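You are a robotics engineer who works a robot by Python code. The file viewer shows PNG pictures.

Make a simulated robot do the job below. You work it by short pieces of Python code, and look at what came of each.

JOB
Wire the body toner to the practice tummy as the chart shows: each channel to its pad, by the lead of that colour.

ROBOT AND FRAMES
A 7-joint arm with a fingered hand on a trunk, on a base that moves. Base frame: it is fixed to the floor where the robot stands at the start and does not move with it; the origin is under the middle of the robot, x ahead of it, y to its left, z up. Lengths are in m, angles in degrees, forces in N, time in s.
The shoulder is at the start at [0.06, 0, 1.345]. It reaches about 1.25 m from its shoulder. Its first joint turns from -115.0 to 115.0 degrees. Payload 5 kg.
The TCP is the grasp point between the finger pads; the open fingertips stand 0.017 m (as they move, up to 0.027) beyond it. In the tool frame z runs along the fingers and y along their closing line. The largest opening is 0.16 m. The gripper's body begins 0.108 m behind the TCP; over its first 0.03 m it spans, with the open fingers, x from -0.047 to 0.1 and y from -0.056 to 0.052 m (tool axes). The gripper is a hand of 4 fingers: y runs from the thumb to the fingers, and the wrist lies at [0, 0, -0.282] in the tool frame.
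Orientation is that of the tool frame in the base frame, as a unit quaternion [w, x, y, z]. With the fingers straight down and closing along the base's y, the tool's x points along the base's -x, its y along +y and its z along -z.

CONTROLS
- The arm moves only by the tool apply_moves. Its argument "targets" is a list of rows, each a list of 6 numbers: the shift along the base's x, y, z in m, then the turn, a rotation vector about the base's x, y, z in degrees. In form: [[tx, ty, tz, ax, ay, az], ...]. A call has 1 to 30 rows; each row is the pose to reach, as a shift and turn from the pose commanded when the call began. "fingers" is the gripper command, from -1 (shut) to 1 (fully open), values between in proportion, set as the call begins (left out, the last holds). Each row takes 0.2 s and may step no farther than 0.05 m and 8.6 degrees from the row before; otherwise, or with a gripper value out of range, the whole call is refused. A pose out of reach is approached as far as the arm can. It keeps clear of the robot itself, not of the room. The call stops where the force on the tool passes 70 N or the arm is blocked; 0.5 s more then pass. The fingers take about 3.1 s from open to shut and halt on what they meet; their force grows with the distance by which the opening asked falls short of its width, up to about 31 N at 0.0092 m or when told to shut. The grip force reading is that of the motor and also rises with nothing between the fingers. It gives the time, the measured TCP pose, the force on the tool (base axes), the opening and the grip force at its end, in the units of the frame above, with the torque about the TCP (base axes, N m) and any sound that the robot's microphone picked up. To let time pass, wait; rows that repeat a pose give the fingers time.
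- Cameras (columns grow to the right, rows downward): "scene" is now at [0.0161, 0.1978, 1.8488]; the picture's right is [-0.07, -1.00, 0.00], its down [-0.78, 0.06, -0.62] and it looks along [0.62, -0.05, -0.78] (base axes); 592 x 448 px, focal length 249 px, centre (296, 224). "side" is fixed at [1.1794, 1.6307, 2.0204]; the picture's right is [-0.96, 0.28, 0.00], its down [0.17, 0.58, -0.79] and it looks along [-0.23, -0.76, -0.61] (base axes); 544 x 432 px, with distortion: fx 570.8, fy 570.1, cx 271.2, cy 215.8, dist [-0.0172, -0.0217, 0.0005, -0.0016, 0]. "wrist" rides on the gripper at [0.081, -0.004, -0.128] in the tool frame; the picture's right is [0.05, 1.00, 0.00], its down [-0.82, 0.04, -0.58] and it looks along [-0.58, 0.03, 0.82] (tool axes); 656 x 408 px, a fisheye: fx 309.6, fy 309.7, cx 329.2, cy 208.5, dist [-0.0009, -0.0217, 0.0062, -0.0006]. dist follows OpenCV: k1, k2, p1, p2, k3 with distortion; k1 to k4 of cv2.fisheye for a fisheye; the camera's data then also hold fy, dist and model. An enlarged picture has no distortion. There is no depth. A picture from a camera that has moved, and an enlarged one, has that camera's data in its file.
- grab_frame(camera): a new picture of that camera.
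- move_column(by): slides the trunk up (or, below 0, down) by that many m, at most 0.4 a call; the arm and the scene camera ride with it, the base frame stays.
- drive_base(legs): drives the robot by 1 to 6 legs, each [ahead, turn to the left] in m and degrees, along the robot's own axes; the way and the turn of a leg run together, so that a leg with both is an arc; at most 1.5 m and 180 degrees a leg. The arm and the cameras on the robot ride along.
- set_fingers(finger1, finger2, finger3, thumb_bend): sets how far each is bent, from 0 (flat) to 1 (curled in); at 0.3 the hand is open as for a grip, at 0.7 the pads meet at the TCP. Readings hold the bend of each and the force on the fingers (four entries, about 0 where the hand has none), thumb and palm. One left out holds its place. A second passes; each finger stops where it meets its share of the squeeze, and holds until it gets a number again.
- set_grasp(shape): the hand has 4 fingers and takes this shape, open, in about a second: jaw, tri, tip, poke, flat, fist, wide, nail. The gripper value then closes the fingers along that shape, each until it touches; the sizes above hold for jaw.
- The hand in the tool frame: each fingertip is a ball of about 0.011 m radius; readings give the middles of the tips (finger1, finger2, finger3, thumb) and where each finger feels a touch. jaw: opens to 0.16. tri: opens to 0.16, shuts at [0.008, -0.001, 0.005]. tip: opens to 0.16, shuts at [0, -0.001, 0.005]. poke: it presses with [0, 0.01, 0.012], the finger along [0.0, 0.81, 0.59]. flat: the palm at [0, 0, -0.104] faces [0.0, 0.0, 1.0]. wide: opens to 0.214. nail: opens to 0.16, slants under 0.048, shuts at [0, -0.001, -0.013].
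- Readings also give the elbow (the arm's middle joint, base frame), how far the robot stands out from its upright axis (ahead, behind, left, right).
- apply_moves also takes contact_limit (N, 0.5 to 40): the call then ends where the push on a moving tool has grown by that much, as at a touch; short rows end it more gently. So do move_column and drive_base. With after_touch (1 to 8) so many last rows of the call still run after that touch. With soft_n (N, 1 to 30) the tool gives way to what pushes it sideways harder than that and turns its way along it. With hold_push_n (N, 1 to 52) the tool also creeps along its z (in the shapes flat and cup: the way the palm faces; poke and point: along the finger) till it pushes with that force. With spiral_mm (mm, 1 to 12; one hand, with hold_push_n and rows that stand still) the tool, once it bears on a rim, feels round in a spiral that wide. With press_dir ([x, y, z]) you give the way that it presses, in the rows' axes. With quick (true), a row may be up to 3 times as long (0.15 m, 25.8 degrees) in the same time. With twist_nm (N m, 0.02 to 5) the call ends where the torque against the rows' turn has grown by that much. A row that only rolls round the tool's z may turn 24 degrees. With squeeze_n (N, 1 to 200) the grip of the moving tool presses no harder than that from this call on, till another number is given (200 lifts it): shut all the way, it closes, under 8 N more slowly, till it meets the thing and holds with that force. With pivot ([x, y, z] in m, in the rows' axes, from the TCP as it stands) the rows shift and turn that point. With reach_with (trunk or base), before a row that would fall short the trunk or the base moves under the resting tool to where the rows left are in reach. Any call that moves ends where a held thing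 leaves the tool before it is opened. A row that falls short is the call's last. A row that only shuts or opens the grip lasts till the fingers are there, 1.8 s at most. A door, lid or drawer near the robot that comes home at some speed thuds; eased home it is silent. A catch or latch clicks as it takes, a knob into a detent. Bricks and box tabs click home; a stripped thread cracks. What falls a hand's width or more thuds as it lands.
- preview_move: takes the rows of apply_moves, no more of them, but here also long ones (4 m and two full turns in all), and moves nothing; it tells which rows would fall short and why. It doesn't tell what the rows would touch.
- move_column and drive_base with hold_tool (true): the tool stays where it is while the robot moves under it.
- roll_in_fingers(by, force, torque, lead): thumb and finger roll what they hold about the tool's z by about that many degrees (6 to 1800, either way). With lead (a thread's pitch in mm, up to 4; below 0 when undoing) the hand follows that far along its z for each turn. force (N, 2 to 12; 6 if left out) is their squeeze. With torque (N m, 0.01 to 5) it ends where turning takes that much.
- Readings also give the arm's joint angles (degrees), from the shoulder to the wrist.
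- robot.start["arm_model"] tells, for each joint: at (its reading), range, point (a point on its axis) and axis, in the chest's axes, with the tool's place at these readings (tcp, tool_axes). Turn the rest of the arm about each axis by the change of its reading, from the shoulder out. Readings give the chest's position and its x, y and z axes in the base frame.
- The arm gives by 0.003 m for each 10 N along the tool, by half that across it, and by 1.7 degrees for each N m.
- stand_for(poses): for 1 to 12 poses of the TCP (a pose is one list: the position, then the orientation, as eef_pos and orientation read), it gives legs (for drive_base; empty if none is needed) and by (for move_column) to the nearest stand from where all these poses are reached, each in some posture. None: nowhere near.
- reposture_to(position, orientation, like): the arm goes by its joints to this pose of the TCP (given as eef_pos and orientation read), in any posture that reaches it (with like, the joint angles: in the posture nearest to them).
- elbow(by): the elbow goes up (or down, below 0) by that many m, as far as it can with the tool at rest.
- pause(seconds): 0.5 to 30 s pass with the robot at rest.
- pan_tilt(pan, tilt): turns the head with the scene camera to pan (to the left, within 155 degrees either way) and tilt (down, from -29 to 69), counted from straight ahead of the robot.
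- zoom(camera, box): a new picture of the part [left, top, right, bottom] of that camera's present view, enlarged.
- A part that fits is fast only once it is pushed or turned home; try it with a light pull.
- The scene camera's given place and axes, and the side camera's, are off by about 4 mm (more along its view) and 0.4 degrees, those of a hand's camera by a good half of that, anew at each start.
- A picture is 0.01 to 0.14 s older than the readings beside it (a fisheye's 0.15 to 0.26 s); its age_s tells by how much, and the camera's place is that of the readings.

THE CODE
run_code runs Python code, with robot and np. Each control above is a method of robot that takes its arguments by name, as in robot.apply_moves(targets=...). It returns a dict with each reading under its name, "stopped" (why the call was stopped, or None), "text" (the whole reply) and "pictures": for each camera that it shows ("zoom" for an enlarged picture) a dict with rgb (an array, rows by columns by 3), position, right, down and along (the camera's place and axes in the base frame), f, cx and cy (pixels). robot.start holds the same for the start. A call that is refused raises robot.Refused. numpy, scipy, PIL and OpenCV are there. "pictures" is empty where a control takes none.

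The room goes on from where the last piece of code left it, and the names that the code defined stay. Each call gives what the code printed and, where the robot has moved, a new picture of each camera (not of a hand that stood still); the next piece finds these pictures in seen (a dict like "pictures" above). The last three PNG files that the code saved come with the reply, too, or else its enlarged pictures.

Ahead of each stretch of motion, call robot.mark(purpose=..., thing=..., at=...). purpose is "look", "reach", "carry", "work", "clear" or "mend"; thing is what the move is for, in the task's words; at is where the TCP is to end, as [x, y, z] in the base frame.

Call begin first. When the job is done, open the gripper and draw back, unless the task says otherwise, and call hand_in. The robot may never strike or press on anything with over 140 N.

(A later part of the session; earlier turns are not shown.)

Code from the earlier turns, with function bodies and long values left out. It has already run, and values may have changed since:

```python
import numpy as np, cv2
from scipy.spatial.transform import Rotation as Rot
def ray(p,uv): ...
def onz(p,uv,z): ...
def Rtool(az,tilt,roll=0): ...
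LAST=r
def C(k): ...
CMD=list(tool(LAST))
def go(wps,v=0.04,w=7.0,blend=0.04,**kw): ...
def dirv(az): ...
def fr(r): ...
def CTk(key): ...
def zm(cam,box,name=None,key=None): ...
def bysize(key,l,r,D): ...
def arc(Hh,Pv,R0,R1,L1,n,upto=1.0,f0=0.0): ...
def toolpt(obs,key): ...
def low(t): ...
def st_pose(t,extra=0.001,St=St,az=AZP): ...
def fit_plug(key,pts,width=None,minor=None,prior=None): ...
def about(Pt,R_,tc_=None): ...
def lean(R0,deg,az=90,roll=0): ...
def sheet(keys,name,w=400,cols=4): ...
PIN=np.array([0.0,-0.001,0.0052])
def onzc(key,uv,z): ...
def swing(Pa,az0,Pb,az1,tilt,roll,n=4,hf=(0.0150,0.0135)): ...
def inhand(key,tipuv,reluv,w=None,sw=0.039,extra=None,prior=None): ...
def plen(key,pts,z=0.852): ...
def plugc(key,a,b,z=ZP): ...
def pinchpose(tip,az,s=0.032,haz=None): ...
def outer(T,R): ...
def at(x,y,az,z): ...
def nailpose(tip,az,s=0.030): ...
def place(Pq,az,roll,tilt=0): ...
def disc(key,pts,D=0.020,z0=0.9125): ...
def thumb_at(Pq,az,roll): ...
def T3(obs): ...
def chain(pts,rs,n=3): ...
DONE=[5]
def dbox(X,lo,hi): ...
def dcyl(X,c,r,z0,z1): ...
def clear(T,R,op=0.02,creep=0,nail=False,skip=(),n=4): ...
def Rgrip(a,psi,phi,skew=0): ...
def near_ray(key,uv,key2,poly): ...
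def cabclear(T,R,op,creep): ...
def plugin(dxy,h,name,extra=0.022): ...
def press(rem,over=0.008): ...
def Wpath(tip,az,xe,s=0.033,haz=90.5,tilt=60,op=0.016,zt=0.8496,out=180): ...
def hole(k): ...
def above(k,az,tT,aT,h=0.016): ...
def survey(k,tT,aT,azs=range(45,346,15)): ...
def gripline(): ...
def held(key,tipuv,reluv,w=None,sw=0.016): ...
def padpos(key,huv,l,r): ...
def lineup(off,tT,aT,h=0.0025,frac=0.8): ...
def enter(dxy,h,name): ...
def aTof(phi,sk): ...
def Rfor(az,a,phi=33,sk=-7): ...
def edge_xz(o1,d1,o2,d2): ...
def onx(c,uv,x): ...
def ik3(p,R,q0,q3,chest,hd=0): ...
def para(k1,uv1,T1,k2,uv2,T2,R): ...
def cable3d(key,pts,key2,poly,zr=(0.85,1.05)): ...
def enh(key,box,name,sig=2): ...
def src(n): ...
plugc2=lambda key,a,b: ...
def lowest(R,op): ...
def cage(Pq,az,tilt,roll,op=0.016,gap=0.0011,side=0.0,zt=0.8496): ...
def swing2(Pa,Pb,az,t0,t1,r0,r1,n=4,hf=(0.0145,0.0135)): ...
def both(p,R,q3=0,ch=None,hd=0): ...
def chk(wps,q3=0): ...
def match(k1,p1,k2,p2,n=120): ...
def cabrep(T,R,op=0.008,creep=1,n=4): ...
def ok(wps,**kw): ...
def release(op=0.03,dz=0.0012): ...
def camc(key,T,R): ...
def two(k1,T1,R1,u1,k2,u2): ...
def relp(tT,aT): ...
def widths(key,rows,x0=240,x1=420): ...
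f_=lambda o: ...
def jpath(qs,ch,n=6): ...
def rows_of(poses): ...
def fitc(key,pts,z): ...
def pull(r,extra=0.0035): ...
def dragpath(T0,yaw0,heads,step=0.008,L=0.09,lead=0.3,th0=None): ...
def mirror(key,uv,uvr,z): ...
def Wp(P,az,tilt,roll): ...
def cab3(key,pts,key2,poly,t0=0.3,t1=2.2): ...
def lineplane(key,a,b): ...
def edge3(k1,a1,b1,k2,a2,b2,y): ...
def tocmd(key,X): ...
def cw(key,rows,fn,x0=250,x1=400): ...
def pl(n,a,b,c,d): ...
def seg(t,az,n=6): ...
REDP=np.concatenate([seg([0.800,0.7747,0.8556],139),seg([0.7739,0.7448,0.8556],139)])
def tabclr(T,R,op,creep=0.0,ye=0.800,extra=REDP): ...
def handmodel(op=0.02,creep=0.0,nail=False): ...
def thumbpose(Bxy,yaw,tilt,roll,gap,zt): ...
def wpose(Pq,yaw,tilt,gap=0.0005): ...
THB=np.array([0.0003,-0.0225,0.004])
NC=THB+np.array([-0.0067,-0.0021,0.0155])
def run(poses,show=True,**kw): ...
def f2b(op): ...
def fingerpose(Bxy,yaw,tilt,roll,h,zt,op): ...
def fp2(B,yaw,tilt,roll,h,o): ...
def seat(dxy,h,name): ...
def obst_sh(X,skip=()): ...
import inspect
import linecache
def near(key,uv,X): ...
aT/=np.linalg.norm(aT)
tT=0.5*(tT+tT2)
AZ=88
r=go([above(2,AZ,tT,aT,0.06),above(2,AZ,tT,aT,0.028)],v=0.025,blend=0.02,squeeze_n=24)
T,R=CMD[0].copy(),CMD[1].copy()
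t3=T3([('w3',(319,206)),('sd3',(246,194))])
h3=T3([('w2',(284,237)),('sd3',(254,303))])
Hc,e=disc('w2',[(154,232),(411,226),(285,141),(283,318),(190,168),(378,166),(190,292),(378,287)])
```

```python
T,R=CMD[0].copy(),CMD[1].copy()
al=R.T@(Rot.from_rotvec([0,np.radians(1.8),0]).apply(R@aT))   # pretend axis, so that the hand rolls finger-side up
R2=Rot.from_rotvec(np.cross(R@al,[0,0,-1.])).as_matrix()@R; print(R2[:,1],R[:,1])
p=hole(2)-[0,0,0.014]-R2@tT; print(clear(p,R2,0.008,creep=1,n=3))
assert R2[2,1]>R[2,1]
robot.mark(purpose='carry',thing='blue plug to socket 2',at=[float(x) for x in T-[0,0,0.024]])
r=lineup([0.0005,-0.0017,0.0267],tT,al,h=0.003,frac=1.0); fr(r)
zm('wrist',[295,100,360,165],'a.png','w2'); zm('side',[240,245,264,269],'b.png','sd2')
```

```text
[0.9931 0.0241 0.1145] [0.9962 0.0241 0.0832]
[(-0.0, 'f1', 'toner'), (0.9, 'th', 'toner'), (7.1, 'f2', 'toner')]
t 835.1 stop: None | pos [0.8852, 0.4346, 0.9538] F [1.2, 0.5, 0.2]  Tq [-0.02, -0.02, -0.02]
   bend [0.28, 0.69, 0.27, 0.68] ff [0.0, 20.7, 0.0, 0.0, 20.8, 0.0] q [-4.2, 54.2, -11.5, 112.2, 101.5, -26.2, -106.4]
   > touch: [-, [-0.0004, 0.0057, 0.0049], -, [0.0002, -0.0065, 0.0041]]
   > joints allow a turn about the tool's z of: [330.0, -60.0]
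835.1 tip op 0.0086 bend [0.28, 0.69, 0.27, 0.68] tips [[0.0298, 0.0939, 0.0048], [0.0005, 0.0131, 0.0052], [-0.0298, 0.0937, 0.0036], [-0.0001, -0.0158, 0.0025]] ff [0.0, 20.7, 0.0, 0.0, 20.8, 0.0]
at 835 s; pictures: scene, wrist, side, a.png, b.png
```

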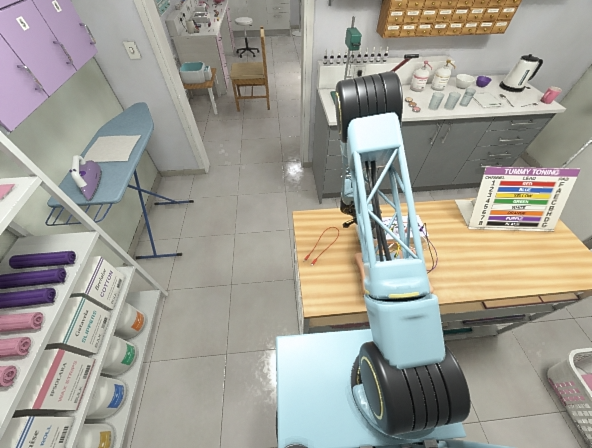

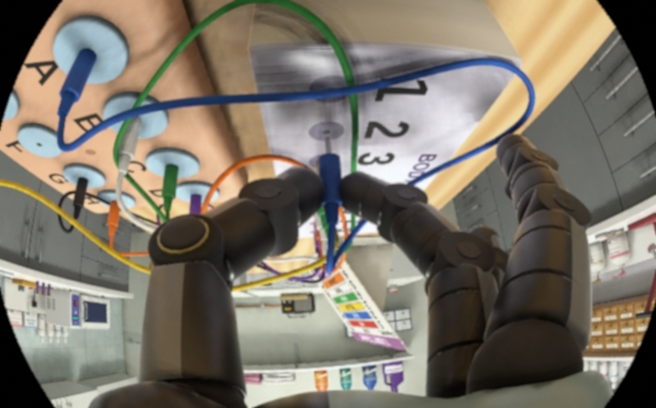

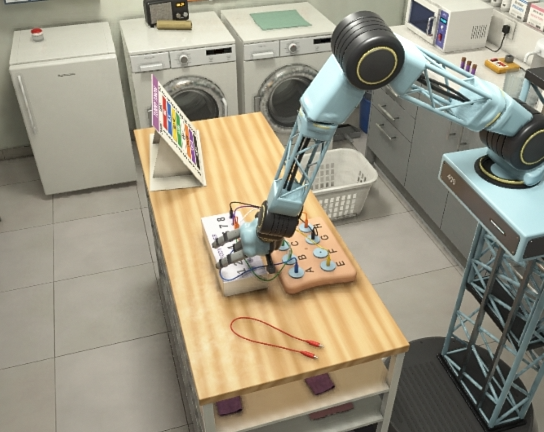

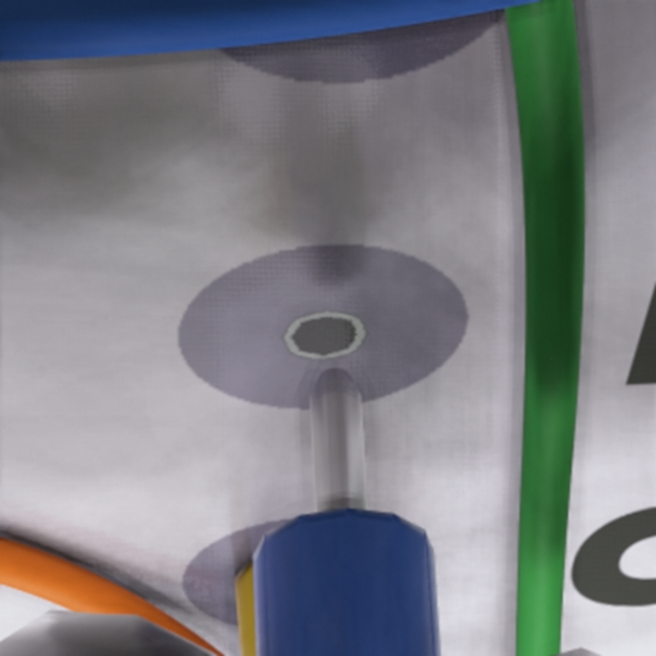

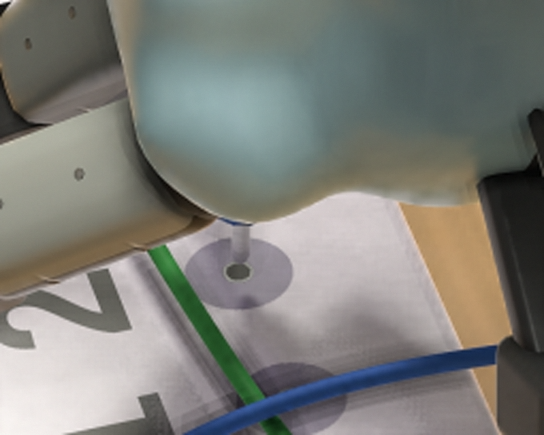

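```python
zm('wrist',[312,115,342,145],'a.png','w4'); zm('side',[246,254,256,264],'b.png','sd4')
for uv in ((335,326),(325,335)): print(onzc('w2',uv,0.9145))
```

```text
[0.8876 0.4309 0.9145]
[0.887  0.4299 0.9145]
at 835 s; pictures: a.png, b.png
```

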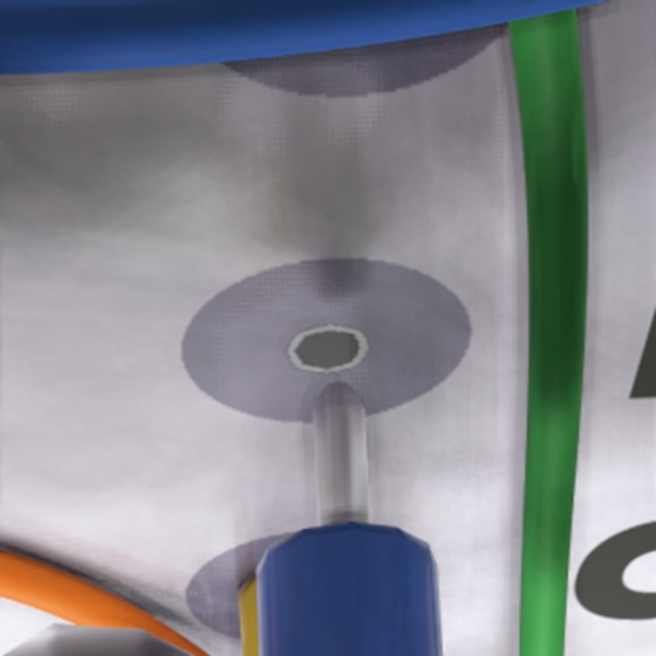

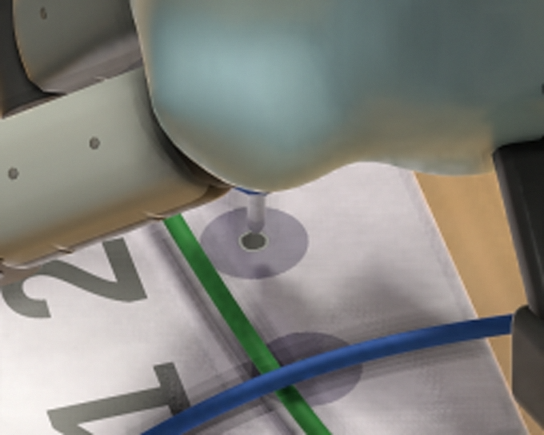

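```python
r=seat(np.array([-0.0004,-0.0010]),0.004,'blue plug into socket 2')
zm('wrist',[270,100,390,240],'b.png','w3'); zm('side',[215,225,305,295],'c.png','sd1')
```

```text
t 836.2 stop: None | pos [0.8866, 0.4323, 0.9477] F [0.5, -0.9, 0.7]  Tq [0.0, -0.03, 0.0]
   bend [0.28, 0.69, 0.27, 0.68] ff [0.0, 21.0, 0.0, 0.0, 20.6, 0.1] q [-4.3, 55.1, -11.7, 111.8, 100.6, -26.0, -105.3]
   > touch: [-, [-0.0001, 0.0061, 0.0049], -, [-0.0001, -0.0057, 0.0041]]
   > joints allow a turn about the tool's z of: [330.0, -70.0]
depth 4.0 mm [0.0, 21.0, 0.0, 0.0, 20.6, 0.1]
t 837.9 stop: None | pos [0.8849, 0.4324, 0.9347] F [2.7, -3.7, 13.2]  Tq [-0.05, -0.04, 0.02]
   bend [0.28, 0.69, 0.27, 0.68] ff [0.0, 25.0, 0.0, 0.0, 21.8, 0.0] q [-4.6, 56.6, -12.1, 111.2, 99.3, -25.6, -103.1]
   > touch: [-, [-0.0001, 0.0063, 0.0053], -, [0.0001, -0.0061, 0.0045]]
   > joints allow a turn about the tool's z of: [320.0, -70.0]
   > heard: snap
837.9 tip op 0.0092 bend [0.28, 0.69, 0.27, 0.68] tips [[0.0298, 0.0939, 0.0048], [0.0005, 0.0131, 0.0052], [-0.0298, 0.0937, 0.0036], [-0.0001, -0.015, 0.0035]] ff [0.0, 25.0, 0.0, 0.0, 21.8, 0.0]
pull [4.3, -2.4, -5.8] None []
838.8 tip op 0.0089 bend [0.28, 0.69, 0.27, 0.68] tips [[0.0298, 0.0939, 0.0048], [0.0, 0.0127, 0.005], [-0.0298, 0.0937, 0.0036], [-0.0001, -0.015, 0.0035]] ff [0.0, 22.8, 0.1, 0.0, 19.1, 0.0]
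at 839 s; pictures: scene, wrist, side, b.png, c.png
```

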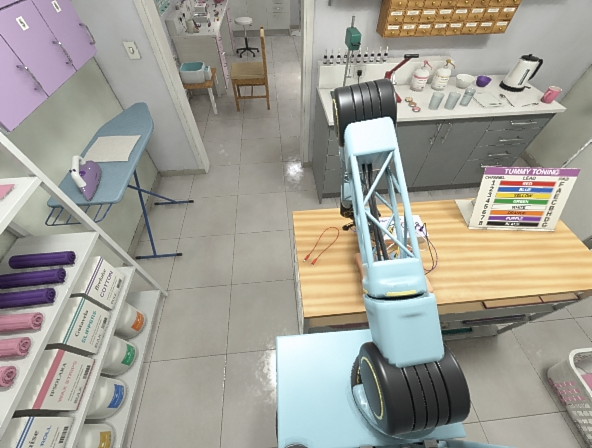

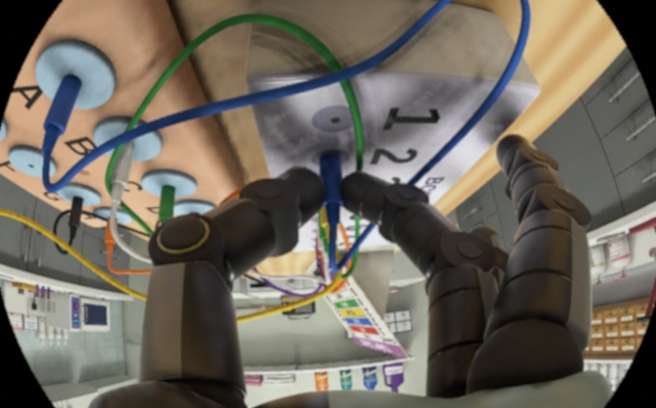

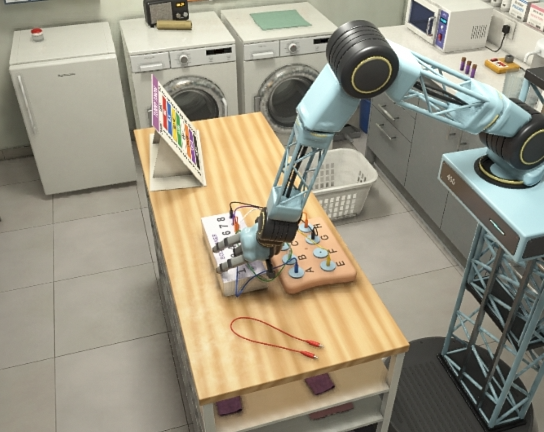

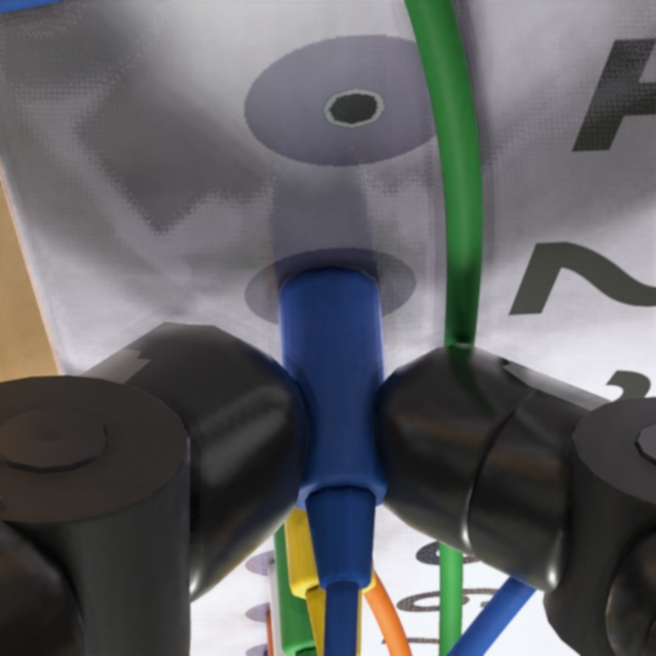

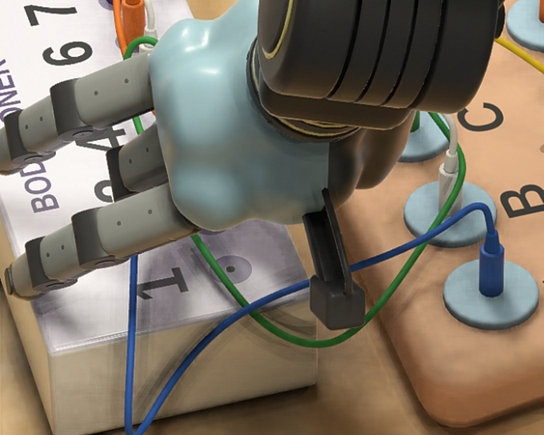

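```python
DONE.append(2)
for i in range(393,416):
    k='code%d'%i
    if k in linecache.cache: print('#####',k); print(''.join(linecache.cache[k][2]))
```

```text
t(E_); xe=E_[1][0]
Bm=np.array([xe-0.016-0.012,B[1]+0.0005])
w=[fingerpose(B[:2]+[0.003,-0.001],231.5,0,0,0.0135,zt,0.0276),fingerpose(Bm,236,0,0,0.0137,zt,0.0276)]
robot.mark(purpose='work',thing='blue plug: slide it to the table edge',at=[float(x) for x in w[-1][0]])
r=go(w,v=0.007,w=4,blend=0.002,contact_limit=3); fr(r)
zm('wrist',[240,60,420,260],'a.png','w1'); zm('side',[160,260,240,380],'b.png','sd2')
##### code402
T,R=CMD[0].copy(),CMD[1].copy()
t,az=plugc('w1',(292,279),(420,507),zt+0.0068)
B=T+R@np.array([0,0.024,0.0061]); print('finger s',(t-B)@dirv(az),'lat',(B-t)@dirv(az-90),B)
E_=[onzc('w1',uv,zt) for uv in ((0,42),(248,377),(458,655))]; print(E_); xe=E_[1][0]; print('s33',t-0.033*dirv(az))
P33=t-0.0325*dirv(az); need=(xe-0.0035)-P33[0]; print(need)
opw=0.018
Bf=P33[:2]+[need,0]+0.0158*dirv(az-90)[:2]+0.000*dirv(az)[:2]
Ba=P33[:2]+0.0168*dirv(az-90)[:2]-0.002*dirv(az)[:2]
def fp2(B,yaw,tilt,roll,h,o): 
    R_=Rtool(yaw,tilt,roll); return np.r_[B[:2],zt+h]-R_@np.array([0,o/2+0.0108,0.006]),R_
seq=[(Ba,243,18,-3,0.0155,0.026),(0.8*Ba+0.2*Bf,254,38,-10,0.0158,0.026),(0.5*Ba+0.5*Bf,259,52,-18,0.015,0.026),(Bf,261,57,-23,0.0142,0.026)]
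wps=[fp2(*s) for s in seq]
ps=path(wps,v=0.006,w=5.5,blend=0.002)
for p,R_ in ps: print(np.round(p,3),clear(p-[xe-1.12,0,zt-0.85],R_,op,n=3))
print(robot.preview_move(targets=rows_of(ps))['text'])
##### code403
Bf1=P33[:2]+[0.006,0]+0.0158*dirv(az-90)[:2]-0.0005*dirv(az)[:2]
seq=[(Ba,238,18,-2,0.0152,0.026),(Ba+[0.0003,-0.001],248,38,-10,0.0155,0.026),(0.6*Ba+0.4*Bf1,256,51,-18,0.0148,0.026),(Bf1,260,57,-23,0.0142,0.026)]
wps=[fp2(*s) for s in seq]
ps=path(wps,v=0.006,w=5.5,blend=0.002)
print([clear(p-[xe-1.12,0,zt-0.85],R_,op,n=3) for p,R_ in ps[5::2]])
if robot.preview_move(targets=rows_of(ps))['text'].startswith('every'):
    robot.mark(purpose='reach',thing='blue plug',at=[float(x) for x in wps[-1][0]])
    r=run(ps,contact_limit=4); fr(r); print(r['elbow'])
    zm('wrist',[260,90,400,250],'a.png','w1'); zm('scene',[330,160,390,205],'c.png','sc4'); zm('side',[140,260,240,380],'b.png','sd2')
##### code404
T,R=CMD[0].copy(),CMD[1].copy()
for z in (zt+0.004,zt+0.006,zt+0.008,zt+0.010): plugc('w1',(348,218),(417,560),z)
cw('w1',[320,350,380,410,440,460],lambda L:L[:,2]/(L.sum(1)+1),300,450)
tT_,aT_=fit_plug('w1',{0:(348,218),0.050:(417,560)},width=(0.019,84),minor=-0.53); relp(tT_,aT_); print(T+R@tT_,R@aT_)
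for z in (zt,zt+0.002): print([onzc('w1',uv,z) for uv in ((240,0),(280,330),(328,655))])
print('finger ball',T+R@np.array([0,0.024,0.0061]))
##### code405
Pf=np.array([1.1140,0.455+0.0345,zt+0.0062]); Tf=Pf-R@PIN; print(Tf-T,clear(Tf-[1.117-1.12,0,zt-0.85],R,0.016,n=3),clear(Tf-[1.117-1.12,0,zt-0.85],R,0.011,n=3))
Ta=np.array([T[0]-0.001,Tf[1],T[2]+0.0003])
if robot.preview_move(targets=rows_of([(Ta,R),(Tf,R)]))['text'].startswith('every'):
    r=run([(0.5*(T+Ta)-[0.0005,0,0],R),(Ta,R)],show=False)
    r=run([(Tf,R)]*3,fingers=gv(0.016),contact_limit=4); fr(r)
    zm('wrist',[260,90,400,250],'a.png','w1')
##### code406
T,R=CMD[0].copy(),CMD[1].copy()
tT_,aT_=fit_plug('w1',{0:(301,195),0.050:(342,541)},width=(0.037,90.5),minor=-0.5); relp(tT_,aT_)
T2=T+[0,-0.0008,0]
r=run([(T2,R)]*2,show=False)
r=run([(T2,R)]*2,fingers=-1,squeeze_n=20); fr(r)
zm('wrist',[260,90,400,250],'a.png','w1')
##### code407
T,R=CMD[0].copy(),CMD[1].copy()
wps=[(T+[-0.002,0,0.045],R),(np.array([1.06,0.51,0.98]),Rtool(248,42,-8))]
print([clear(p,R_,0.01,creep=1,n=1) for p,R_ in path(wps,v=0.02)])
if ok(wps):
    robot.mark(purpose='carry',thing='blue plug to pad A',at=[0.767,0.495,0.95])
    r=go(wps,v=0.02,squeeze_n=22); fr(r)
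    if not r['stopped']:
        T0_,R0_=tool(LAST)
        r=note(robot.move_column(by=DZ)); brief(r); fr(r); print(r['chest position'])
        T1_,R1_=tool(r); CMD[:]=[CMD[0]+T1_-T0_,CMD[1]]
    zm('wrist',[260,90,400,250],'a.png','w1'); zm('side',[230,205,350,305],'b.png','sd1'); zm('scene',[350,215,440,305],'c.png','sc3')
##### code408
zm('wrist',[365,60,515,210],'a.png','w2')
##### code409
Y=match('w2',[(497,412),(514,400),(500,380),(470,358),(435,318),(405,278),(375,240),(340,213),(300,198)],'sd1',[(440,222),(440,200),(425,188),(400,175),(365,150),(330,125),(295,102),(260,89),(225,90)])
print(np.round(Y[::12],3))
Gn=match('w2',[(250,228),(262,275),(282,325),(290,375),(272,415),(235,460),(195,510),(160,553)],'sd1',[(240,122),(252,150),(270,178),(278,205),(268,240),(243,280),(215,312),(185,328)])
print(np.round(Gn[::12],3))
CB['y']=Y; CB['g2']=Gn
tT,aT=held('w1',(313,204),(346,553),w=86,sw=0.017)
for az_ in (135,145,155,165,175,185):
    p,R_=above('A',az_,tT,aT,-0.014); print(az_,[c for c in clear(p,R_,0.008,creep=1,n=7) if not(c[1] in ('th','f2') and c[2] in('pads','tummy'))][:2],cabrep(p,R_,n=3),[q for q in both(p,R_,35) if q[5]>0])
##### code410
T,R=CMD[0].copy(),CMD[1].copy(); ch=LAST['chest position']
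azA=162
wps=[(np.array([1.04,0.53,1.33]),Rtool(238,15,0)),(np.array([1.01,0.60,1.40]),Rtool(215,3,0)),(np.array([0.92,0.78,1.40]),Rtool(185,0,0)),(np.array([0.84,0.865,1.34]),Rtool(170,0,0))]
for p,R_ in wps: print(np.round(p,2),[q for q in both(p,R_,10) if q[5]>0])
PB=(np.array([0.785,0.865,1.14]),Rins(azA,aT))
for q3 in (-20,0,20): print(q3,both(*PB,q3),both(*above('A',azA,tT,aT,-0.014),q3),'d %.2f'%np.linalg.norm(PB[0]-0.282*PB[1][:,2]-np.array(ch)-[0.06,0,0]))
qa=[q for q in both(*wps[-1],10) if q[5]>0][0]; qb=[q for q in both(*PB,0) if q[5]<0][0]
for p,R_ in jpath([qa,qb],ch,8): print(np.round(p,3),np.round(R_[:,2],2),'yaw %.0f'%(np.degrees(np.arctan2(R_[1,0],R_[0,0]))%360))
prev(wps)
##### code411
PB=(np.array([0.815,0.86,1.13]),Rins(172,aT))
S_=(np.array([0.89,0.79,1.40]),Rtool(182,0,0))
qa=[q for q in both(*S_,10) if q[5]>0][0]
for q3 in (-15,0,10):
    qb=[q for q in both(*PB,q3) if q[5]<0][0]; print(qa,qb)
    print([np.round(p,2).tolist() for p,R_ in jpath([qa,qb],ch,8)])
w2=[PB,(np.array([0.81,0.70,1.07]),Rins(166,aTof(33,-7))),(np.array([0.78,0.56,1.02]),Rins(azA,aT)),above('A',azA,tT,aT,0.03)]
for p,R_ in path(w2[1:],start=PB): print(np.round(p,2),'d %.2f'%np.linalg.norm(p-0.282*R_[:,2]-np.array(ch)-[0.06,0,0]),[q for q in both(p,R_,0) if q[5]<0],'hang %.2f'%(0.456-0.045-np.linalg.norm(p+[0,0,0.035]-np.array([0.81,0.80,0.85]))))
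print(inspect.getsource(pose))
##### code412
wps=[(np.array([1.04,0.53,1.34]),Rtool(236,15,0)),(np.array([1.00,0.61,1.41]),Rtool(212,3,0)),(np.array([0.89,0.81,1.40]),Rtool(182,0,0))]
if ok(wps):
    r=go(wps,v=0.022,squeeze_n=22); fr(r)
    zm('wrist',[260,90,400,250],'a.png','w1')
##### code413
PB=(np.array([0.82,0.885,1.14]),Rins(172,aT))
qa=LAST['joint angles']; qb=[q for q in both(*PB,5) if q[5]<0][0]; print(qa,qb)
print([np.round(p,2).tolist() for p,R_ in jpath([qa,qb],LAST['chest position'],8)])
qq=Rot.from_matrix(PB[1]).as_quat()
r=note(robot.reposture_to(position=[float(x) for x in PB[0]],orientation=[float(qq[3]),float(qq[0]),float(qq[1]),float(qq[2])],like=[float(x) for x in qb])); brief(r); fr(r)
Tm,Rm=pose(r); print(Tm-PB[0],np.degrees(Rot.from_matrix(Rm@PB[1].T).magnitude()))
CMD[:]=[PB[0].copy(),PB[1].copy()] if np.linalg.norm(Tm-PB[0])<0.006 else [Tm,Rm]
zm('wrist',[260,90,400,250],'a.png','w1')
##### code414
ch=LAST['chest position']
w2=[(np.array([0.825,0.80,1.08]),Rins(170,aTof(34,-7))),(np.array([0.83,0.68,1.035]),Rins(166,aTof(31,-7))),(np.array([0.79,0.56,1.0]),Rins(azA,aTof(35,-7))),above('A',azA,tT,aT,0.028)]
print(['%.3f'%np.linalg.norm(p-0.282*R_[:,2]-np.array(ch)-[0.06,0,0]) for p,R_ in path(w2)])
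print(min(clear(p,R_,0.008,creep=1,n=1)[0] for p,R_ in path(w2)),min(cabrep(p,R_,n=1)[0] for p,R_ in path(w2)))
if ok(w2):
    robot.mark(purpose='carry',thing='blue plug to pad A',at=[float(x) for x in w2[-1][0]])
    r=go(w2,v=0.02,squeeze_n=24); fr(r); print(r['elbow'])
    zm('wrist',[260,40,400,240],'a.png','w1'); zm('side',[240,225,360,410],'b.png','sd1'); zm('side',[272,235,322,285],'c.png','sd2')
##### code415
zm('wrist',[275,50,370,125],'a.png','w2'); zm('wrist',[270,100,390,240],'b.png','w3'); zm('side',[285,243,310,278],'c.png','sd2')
at 839 s; pictures: none, as the robot has not moved
```

```python
tot=''
for i in range(355,379):
    k='code%d'%i
    if k in linecache.cache:
        s=''.join(linecache.cache[k][2])
        if any(w in s for w in ('thumbpose','dragpath','wpose','set_fingers','tabclr')): tot+='##### '+k+'\n'+s+'\n'
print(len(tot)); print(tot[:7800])
```

```text
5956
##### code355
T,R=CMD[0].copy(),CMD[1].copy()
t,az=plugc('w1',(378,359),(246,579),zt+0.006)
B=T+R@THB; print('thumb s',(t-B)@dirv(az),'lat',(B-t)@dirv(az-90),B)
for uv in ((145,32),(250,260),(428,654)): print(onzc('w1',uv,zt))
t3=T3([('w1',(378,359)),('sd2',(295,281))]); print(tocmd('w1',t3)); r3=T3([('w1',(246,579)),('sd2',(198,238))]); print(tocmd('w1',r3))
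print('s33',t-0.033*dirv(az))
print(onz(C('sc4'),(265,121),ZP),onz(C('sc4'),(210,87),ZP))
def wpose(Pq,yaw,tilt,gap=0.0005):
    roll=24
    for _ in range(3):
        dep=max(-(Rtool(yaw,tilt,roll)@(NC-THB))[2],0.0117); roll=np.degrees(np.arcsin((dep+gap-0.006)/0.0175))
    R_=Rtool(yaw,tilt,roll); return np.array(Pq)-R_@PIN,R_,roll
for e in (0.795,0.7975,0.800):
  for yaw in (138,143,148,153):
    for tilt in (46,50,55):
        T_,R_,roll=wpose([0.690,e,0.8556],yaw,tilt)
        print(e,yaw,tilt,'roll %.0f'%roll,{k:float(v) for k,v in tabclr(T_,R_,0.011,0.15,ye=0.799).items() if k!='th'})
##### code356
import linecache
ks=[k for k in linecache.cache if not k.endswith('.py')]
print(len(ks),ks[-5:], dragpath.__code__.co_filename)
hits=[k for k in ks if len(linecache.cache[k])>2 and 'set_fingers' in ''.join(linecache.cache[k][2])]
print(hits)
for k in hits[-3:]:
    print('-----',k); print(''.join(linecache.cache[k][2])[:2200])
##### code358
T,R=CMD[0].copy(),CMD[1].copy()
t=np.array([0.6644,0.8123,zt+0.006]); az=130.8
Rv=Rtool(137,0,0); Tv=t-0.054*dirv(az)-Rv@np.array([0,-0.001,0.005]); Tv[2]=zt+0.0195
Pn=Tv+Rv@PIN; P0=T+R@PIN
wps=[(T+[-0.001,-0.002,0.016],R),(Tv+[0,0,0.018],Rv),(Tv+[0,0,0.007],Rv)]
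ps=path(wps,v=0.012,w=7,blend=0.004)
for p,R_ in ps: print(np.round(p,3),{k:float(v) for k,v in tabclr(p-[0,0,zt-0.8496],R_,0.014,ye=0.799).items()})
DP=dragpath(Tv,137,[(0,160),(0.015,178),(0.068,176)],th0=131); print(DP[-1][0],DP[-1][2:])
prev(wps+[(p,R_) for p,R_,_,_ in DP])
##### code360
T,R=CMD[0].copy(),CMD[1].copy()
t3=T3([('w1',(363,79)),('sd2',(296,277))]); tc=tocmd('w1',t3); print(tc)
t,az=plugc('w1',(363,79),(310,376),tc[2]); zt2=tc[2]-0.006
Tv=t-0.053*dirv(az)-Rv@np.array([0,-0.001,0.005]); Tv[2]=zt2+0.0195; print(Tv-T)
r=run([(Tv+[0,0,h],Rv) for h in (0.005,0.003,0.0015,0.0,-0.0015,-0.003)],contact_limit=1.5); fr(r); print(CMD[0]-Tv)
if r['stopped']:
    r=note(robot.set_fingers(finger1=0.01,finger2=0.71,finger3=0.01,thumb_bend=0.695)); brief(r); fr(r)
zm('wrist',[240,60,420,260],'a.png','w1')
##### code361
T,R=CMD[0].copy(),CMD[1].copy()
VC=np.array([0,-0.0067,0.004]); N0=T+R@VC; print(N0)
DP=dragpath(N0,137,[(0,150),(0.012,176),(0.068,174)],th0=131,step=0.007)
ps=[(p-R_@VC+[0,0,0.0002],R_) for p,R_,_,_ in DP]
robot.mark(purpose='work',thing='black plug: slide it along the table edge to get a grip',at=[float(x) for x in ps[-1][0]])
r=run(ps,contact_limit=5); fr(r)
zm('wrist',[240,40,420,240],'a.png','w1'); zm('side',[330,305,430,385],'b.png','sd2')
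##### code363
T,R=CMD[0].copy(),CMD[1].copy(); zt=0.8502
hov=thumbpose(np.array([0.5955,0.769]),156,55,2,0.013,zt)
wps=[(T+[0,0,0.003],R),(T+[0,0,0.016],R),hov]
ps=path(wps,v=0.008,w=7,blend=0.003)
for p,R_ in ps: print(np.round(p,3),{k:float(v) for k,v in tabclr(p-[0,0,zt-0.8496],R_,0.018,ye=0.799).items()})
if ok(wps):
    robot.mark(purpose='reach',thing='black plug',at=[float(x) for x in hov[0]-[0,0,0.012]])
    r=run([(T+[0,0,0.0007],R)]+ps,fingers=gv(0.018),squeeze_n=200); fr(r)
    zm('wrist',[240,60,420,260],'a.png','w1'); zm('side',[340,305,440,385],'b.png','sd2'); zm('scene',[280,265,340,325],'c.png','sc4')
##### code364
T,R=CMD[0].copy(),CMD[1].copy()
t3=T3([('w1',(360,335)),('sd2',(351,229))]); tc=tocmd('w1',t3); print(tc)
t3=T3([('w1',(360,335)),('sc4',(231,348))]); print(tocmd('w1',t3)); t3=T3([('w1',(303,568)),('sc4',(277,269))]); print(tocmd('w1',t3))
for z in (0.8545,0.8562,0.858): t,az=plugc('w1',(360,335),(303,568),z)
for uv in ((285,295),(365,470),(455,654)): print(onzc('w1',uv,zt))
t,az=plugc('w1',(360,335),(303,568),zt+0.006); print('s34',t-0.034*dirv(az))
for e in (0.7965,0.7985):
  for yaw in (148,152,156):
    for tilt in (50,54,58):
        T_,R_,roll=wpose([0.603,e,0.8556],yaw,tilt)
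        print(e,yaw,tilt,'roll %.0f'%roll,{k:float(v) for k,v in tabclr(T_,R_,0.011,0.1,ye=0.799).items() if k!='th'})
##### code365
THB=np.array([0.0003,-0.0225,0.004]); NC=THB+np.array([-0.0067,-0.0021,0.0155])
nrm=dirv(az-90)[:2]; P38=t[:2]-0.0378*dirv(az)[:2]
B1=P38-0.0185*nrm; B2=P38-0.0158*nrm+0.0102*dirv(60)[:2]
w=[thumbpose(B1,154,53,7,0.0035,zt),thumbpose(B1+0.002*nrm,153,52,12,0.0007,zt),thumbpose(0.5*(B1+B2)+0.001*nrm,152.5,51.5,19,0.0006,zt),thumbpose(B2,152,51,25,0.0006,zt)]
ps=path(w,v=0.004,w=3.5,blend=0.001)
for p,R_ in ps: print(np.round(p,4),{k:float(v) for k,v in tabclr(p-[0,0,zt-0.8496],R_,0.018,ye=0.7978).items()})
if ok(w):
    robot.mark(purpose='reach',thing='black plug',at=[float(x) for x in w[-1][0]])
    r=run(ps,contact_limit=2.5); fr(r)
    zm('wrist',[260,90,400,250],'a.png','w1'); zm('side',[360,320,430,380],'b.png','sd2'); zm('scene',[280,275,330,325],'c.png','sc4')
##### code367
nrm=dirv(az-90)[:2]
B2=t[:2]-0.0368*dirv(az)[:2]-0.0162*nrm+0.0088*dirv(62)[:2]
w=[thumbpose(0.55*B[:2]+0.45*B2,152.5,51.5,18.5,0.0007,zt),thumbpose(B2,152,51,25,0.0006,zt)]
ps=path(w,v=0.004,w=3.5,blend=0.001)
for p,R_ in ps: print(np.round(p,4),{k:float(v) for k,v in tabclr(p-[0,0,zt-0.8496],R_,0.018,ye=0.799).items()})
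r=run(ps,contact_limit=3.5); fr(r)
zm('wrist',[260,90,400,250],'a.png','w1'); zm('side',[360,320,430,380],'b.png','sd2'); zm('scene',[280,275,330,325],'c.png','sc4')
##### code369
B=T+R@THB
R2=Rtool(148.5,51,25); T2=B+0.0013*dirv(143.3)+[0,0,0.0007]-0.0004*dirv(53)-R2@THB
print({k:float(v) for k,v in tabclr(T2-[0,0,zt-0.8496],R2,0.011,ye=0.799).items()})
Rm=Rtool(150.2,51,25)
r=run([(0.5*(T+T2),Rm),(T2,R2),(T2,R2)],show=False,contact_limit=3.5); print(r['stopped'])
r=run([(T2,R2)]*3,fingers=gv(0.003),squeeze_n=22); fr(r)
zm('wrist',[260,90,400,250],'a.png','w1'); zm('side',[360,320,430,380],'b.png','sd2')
at 839 s; pictures: none, as the robot has not moved
```

```python
print(tot[7800:15600])
```

```text
at 839 s; pictures: none, as the robot has not moved
```

```python
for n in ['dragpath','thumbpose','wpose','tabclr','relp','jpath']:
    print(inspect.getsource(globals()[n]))
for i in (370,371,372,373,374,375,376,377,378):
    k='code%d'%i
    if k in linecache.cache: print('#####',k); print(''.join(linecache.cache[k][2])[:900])
print(THB,NC,PIN,REDP if 'REDP' in globals() else None)
zm('side',[220,300,340,390],'a.png','sd1'); zm('scene',[290,220,350,275],'b.png','sc1')
```

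```text
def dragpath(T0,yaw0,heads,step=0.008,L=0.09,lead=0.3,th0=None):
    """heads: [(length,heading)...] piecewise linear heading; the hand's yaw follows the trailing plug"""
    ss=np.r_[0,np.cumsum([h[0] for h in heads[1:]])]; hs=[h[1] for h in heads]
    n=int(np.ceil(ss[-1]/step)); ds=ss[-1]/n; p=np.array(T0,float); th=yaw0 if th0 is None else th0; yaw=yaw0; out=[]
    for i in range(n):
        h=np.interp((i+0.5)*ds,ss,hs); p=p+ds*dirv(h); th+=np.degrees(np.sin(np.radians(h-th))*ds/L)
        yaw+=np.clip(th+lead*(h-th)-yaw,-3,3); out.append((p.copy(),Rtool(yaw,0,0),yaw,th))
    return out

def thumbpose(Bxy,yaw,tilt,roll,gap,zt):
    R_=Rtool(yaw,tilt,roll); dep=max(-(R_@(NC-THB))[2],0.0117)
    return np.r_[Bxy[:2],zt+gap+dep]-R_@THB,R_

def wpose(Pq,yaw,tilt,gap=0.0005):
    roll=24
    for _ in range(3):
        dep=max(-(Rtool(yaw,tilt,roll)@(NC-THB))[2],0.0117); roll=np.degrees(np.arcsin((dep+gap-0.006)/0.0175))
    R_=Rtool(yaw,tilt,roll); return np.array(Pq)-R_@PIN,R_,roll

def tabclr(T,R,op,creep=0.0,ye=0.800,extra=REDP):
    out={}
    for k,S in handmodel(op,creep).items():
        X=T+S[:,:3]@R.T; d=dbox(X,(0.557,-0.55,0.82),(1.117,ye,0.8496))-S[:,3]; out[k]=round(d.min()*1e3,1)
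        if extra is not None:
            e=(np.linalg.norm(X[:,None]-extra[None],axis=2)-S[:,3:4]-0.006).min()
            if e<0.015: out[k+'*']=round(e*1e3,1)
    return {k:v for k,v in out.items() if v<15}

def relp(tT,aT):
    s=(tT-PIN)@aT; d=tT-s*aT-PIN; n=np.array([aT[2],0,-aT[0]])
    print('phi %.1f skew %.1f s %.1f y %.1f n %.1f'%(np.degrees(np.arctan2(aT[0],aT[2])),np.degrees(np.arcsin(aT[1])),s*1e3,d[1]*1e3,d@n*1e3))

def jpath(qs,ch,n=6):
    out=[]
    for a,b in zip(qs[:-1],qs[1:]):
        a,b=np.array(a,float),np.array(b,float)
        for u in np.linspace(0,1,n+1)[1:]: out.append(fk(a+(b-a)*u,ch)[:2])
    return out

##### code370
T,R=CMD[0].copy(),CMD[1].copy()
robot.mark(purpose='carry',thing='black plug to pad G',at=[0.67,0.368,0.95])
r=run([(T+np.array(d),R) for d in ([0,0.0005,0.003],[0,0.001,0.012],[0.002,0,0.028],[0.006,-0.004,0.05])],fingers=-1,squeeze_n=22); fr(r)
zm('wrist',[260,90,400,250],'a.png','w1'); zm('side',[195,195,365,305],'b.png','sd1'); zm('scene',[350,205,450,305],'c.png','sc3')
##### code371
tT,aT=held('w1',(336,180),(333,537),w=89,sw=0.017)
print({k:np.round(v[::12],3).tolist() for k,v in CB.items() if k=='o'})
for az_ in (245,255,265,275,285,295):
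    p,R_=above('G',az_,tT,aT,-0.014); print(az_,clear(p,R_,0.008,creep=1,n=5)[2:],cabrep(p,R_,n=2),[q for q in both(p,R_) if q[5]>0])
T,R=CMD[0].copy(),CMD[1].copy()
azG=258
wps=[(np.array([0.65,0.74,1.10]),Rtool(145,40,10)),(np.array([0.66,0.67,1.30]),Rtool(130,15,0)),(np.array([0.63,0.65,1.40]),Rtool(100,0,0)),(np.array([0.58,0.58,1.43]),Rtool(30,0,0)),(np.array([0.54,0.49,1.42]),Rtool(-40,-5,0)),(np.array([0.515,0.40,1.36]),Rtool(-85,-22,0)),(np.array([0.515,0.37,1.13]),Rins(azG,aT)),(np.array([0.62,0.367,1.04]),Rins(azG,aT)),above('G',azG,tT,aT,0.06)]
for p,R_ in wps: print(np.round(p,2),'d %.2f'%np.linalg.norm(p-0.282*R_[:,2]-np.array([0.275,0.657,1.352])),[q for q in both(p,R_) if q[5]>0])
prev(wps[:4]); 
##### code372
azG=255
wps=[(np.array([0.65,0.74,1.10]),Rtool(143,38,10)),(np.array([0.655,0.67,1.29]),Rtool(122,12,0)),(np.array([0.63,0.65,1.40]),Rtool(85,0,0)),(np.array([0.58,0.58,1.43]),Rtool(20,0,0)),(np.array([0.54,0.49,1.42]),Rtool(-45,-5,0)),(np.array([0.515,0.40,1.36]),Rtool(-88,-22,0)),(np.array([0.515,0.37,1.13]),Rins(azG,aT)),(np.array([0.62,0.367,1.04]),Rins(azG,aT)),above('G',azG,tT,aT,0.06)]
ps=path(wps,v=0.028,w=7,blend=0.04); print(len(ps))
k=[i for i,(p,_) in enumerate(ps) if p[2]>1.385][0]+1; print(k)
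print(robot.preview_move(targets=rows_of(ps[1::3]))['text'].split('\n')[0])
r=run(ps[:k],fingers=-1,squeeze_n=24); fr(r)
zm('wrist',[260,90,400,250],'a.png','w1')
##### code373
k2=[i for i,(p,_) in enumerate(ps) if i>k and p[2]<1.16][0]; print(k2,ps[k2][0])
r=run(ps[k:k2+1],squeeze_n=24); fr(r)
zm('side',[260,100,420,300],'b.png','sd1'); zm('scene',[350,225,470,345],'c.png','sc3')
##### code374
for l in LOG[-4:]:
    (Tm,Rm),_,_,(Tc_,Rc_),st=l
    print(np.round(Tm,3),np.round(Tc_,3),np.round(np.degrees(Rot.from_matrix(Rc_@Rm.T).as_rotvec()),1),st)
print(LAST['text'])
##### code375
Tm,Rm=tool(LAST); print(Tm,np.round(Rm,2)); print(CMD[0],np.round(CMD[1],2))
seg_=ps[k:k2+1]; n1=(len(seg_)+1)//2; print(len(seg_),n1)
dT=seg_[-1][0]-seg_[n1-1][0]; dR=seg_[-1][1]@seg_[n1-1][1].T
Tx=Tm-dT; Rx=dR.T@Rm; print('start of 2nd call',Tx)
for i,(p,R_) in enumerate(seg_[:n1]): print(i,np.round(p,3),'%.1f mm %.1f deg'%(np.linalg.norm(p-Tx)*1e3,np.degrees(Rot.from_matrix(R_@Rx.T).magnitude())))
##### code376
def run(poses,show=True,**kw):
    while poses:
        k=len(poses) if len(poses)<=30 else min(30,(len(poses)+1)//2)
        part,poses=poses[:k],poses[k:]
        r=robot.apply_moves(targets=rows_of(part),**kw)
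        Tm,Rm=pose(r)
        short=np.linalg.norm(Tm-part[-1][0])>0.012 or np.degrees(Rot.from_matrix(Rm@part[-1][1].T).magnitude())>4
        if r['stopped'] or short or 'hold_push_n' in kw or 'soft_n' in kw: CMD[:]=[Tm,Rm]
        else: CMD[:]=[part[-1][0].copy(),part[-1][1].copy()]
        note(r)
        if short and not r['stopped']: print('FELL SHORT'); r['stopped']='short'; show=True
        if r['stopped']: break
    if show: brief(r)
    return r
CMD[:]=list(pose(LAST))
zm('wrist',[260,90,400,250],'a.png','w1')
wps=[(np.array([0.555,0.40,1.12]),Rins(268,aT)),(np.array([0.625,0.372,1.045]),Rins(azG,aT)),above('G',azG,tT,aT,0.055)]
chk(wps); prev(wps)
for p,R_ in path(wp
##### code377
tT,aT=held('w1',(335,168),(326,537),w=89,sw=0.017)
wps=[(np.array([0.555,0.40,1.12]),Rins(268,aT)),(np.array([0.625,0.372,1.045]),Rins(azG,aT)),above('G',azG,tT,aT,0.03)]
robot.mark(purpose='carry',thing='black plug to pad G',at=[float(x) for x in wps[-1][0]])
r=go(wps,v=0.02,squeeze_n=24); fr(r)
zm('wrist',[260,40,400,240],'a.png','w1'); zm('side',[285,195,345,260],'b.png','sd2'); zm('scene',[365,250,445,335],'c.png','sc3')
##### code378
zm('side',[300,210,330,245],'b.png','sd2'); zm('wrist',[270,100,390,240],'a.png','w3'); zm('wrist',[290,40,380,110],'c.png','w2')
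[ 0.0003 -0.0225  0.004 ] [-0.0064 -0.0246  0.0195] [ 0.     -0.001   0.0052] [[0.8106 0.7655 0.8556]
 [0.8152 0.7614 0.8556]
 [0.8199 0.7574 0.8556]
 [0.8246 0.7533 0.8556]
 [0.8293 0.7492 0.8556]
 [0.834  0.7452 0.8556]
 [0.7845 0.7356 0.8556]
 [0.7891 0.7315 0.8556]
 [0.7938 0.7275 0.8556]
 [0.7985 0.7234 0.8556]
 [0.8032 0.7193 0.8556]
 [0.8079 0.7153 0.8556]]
at 839 s; pictures: a.png, b.png
```

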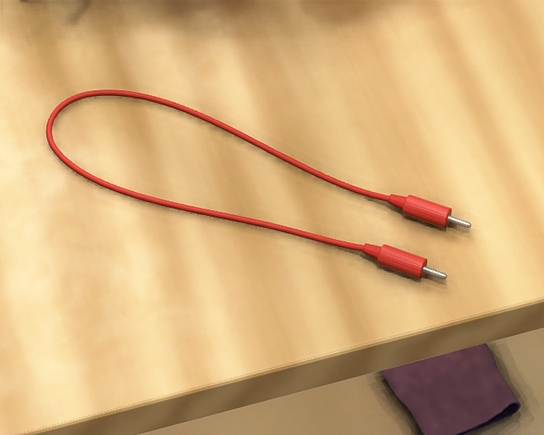

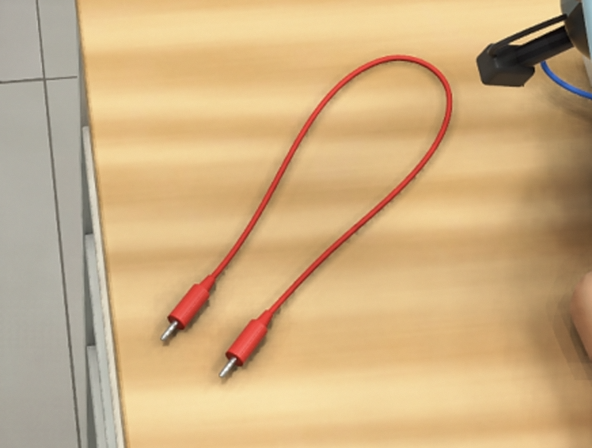

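```python
ch=LAST['chest position']; print(ch,LAST['joint angles'])
tL=T3([('sd1',(446,277)),('sc1',(163,342))]); rL=T3([('sd1',(365,249)),('sc1',(213,277))])
tR=T3([('sd1',(470,226)),('sc1',(222,378))]); rR=T3([('sd1',(391,200)),('sc1',(270,311))])
for t_,r_ in ((tL,rL),(tR,rR)): print(np.degrees(np.arctan2(*(t_-r_)[1::-1])),np.linalg.norm(t_-r_))
for uv in ((0,434),(272,367),(543,298)): print(onz(C('sd1'),uv,tL[2]-0.006))
zt=0.8502; az=139.0
Rv=Rtool(140,0,0); Tv=np.r_[tL[:2],0]-0.053*dirv(az)-Rv@PIN; Tv[2]=zt+0.0195
T,R=CMD[0].copy(),CMD[1].copy()
Tr=T-0.05*R[:,2]+[0,0,0.045]
print('retreat',Tr,both(Tr,R,-10))
print('hover',both(Tv+[0,0,0.05],Rv,0),both(Tv,Rv,0))
print('drag end',both(np.array([0.71,0.776,Tv[2]]),Rtool(155,0,0),0))
T_,R_,roll=wpose([0.70,0.7975,0.8556],152,51); print('W',both(T_,R_,0))
print('F',both(*above('F',258,tT,aT,0),0))
```

```text
[0.2176, 0.6567, 1.3549] [-4.4, 56.2, -11.8, 111.4, 99.5, -25.6, -103.6]
[0.8    0.7741 0.8553] [0.0002 0.0002]
[0.838  0.7422 0.8567] [0.0014 0.0014]
[0.7744 0.7441 0.8555] [0.0003 0.0003]
[0.8124 0.7131 0.8572] [0.0017 0.0017]
139.95751813244442 0.04961125478940179
140.79383853726262 0.04905711675563221
[1.0612 0.7992 0.8493]
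[0.91   0.7998 0.8493]
[0.7512 0.7991 0.8493]
retreat [0.8799 0.4622 1.0232] [[-5, 46, -10, 116, -72, 30, 66], [-5, 46, -10, 116, 108, -30, -114]]
hover [[-8, 51, 0, 115, 0, 14, -42], [-8, 51, 0, 115, 180, -14, 138]] [[-8, 56, 0, 113, 0, 11, -42], [-8, 56, 0, 113, 180, -11, 138]]
drag end [[-15, 54, 0, 129, 0, -3, -50], [-15, 54, 0, 129, -180, 3, 130]]
W [[-9, 74, 0, 90, 16, 71, -54], [-9, 74, 0, 90, -164, -71, 126]]
F [[45, 54, 0, 116, 39, 43, 108], [45, 54, 0, 116, -141, -43, -72]]
at 839 s; pictures: none, as the robot has not moved
```

```python
T,R=CMD[0].copy(),CMD[1].copy()
T1=T-[0,0,0.002]-0.03*R[:,2]+[0,0,0.008]; Tr=T-0.06*R[:,2]+[0,0.01,0.04]
az=140.0; Rv=Rtool(141,0,0); Tv=np.r_[tL[:2],0]-0.053*dirv(az)-Rv@PIN; Tv[2]=zt+0.0195
qa=[q for q in both(Tr,R,-10) if q[5]<0][0]; qb=[q for q in both(Tv+[0,0,0.055],Rv,0) if q[5]>0][0]; print(qa,qb)
for p,R_ in jpath([qa,qb],ch,8): print(np.round(p,3),np.round(R_[:,2],2),clear(p,R_,0.026,n=1))
robot.mark(purpose='clear',thing='blue plug in socket 2',at=[float(x) for x in Tr])
r=release(op=0.026,dz=0.002); fr(r)
r=go([(T1,R),(Tr,R)],v=0.03,blend=0.015); fr(r)
zm('side',[205,215,305,305],'c.png','sd2')
```

```text
[-7, 46, -10, 116, 110, -30, -114] [-9, 50, 0, 115, 0, 15, -42]
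[0.921 0.516 1.012] [ 0.25 -0.5  -0.83] [(71.3, 'th', 'plug2')]
[0.947 0.56  0.999] [ 0.34 -0.39 -0.86] [(78.0, 'th', 'toner')]
[0.957 0.608 0.984] [ 0.38 -0.26 -0.89] [(103.8, 'th', 'toner')]
[0.952 0.656 0.97 ] [ 0.37 -0.14 -0.92] [(92.7, 'th', 'table')]
[0.934 0.697 0.956] [ 0.31 -0.04 -0.95] [(79.6, 'th', 'table')]
[0.906 0.727 0.943] [ 0.21  0.02 -0.98] [(68.8, 'th', 'table')]
[0.874 0.744 0.934] [ 0.11  0.04 -0.99] [(61.4, 'th', 'table')]
[0.842 0.746 0.927] [ 0.  0. -1.] [(57.7, 'f2', 'table')]
839.9 tip op 0.0264 bend [0.03, 0.63, 0.02, 0.63] tips [[0.0302, 0.1243, -0.015], [0.0001, 0.0252, 0.0064], [-0.0298, 0.1234, -0.0156], [0.0002, -0.0256, 0.0037]] ff [0.0, 0.1, 0.1, 0.0, 0.0, 0.1]
t 841.3 stop: None | pos [0.8782, 0.4769, 1.0256] F [0.4, -0.6, 0.8]  Tq [0.0, -0.03, 0.0]
   bend [0.02, 0.63, 0.02, 0.63] ff [0.0, 0.0, 0.0, 0.1, 0.1, 0.1] q [-5.0, 45.4, -7.4, 116.5, 107.8, -31.6, -112.6]
   > joints allow a turn about the tool's z of: [330.0, -60.0]
841.3 tip op 0.0261 bend [0.02, 0.63, 0.02, 0.63] tips [[0.0302, 0.1243, -0.015], [0.0001, 0.0241, 0.0063], [-0.0303, 0.1249, -0.0153], [0.0002, -0.0256, 0.0037]] ff [0.0, 0.0, 0.0, 0.1, 0.1, 0.1]
at 841 s; pictures: scene, wrist, side, c.png
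```

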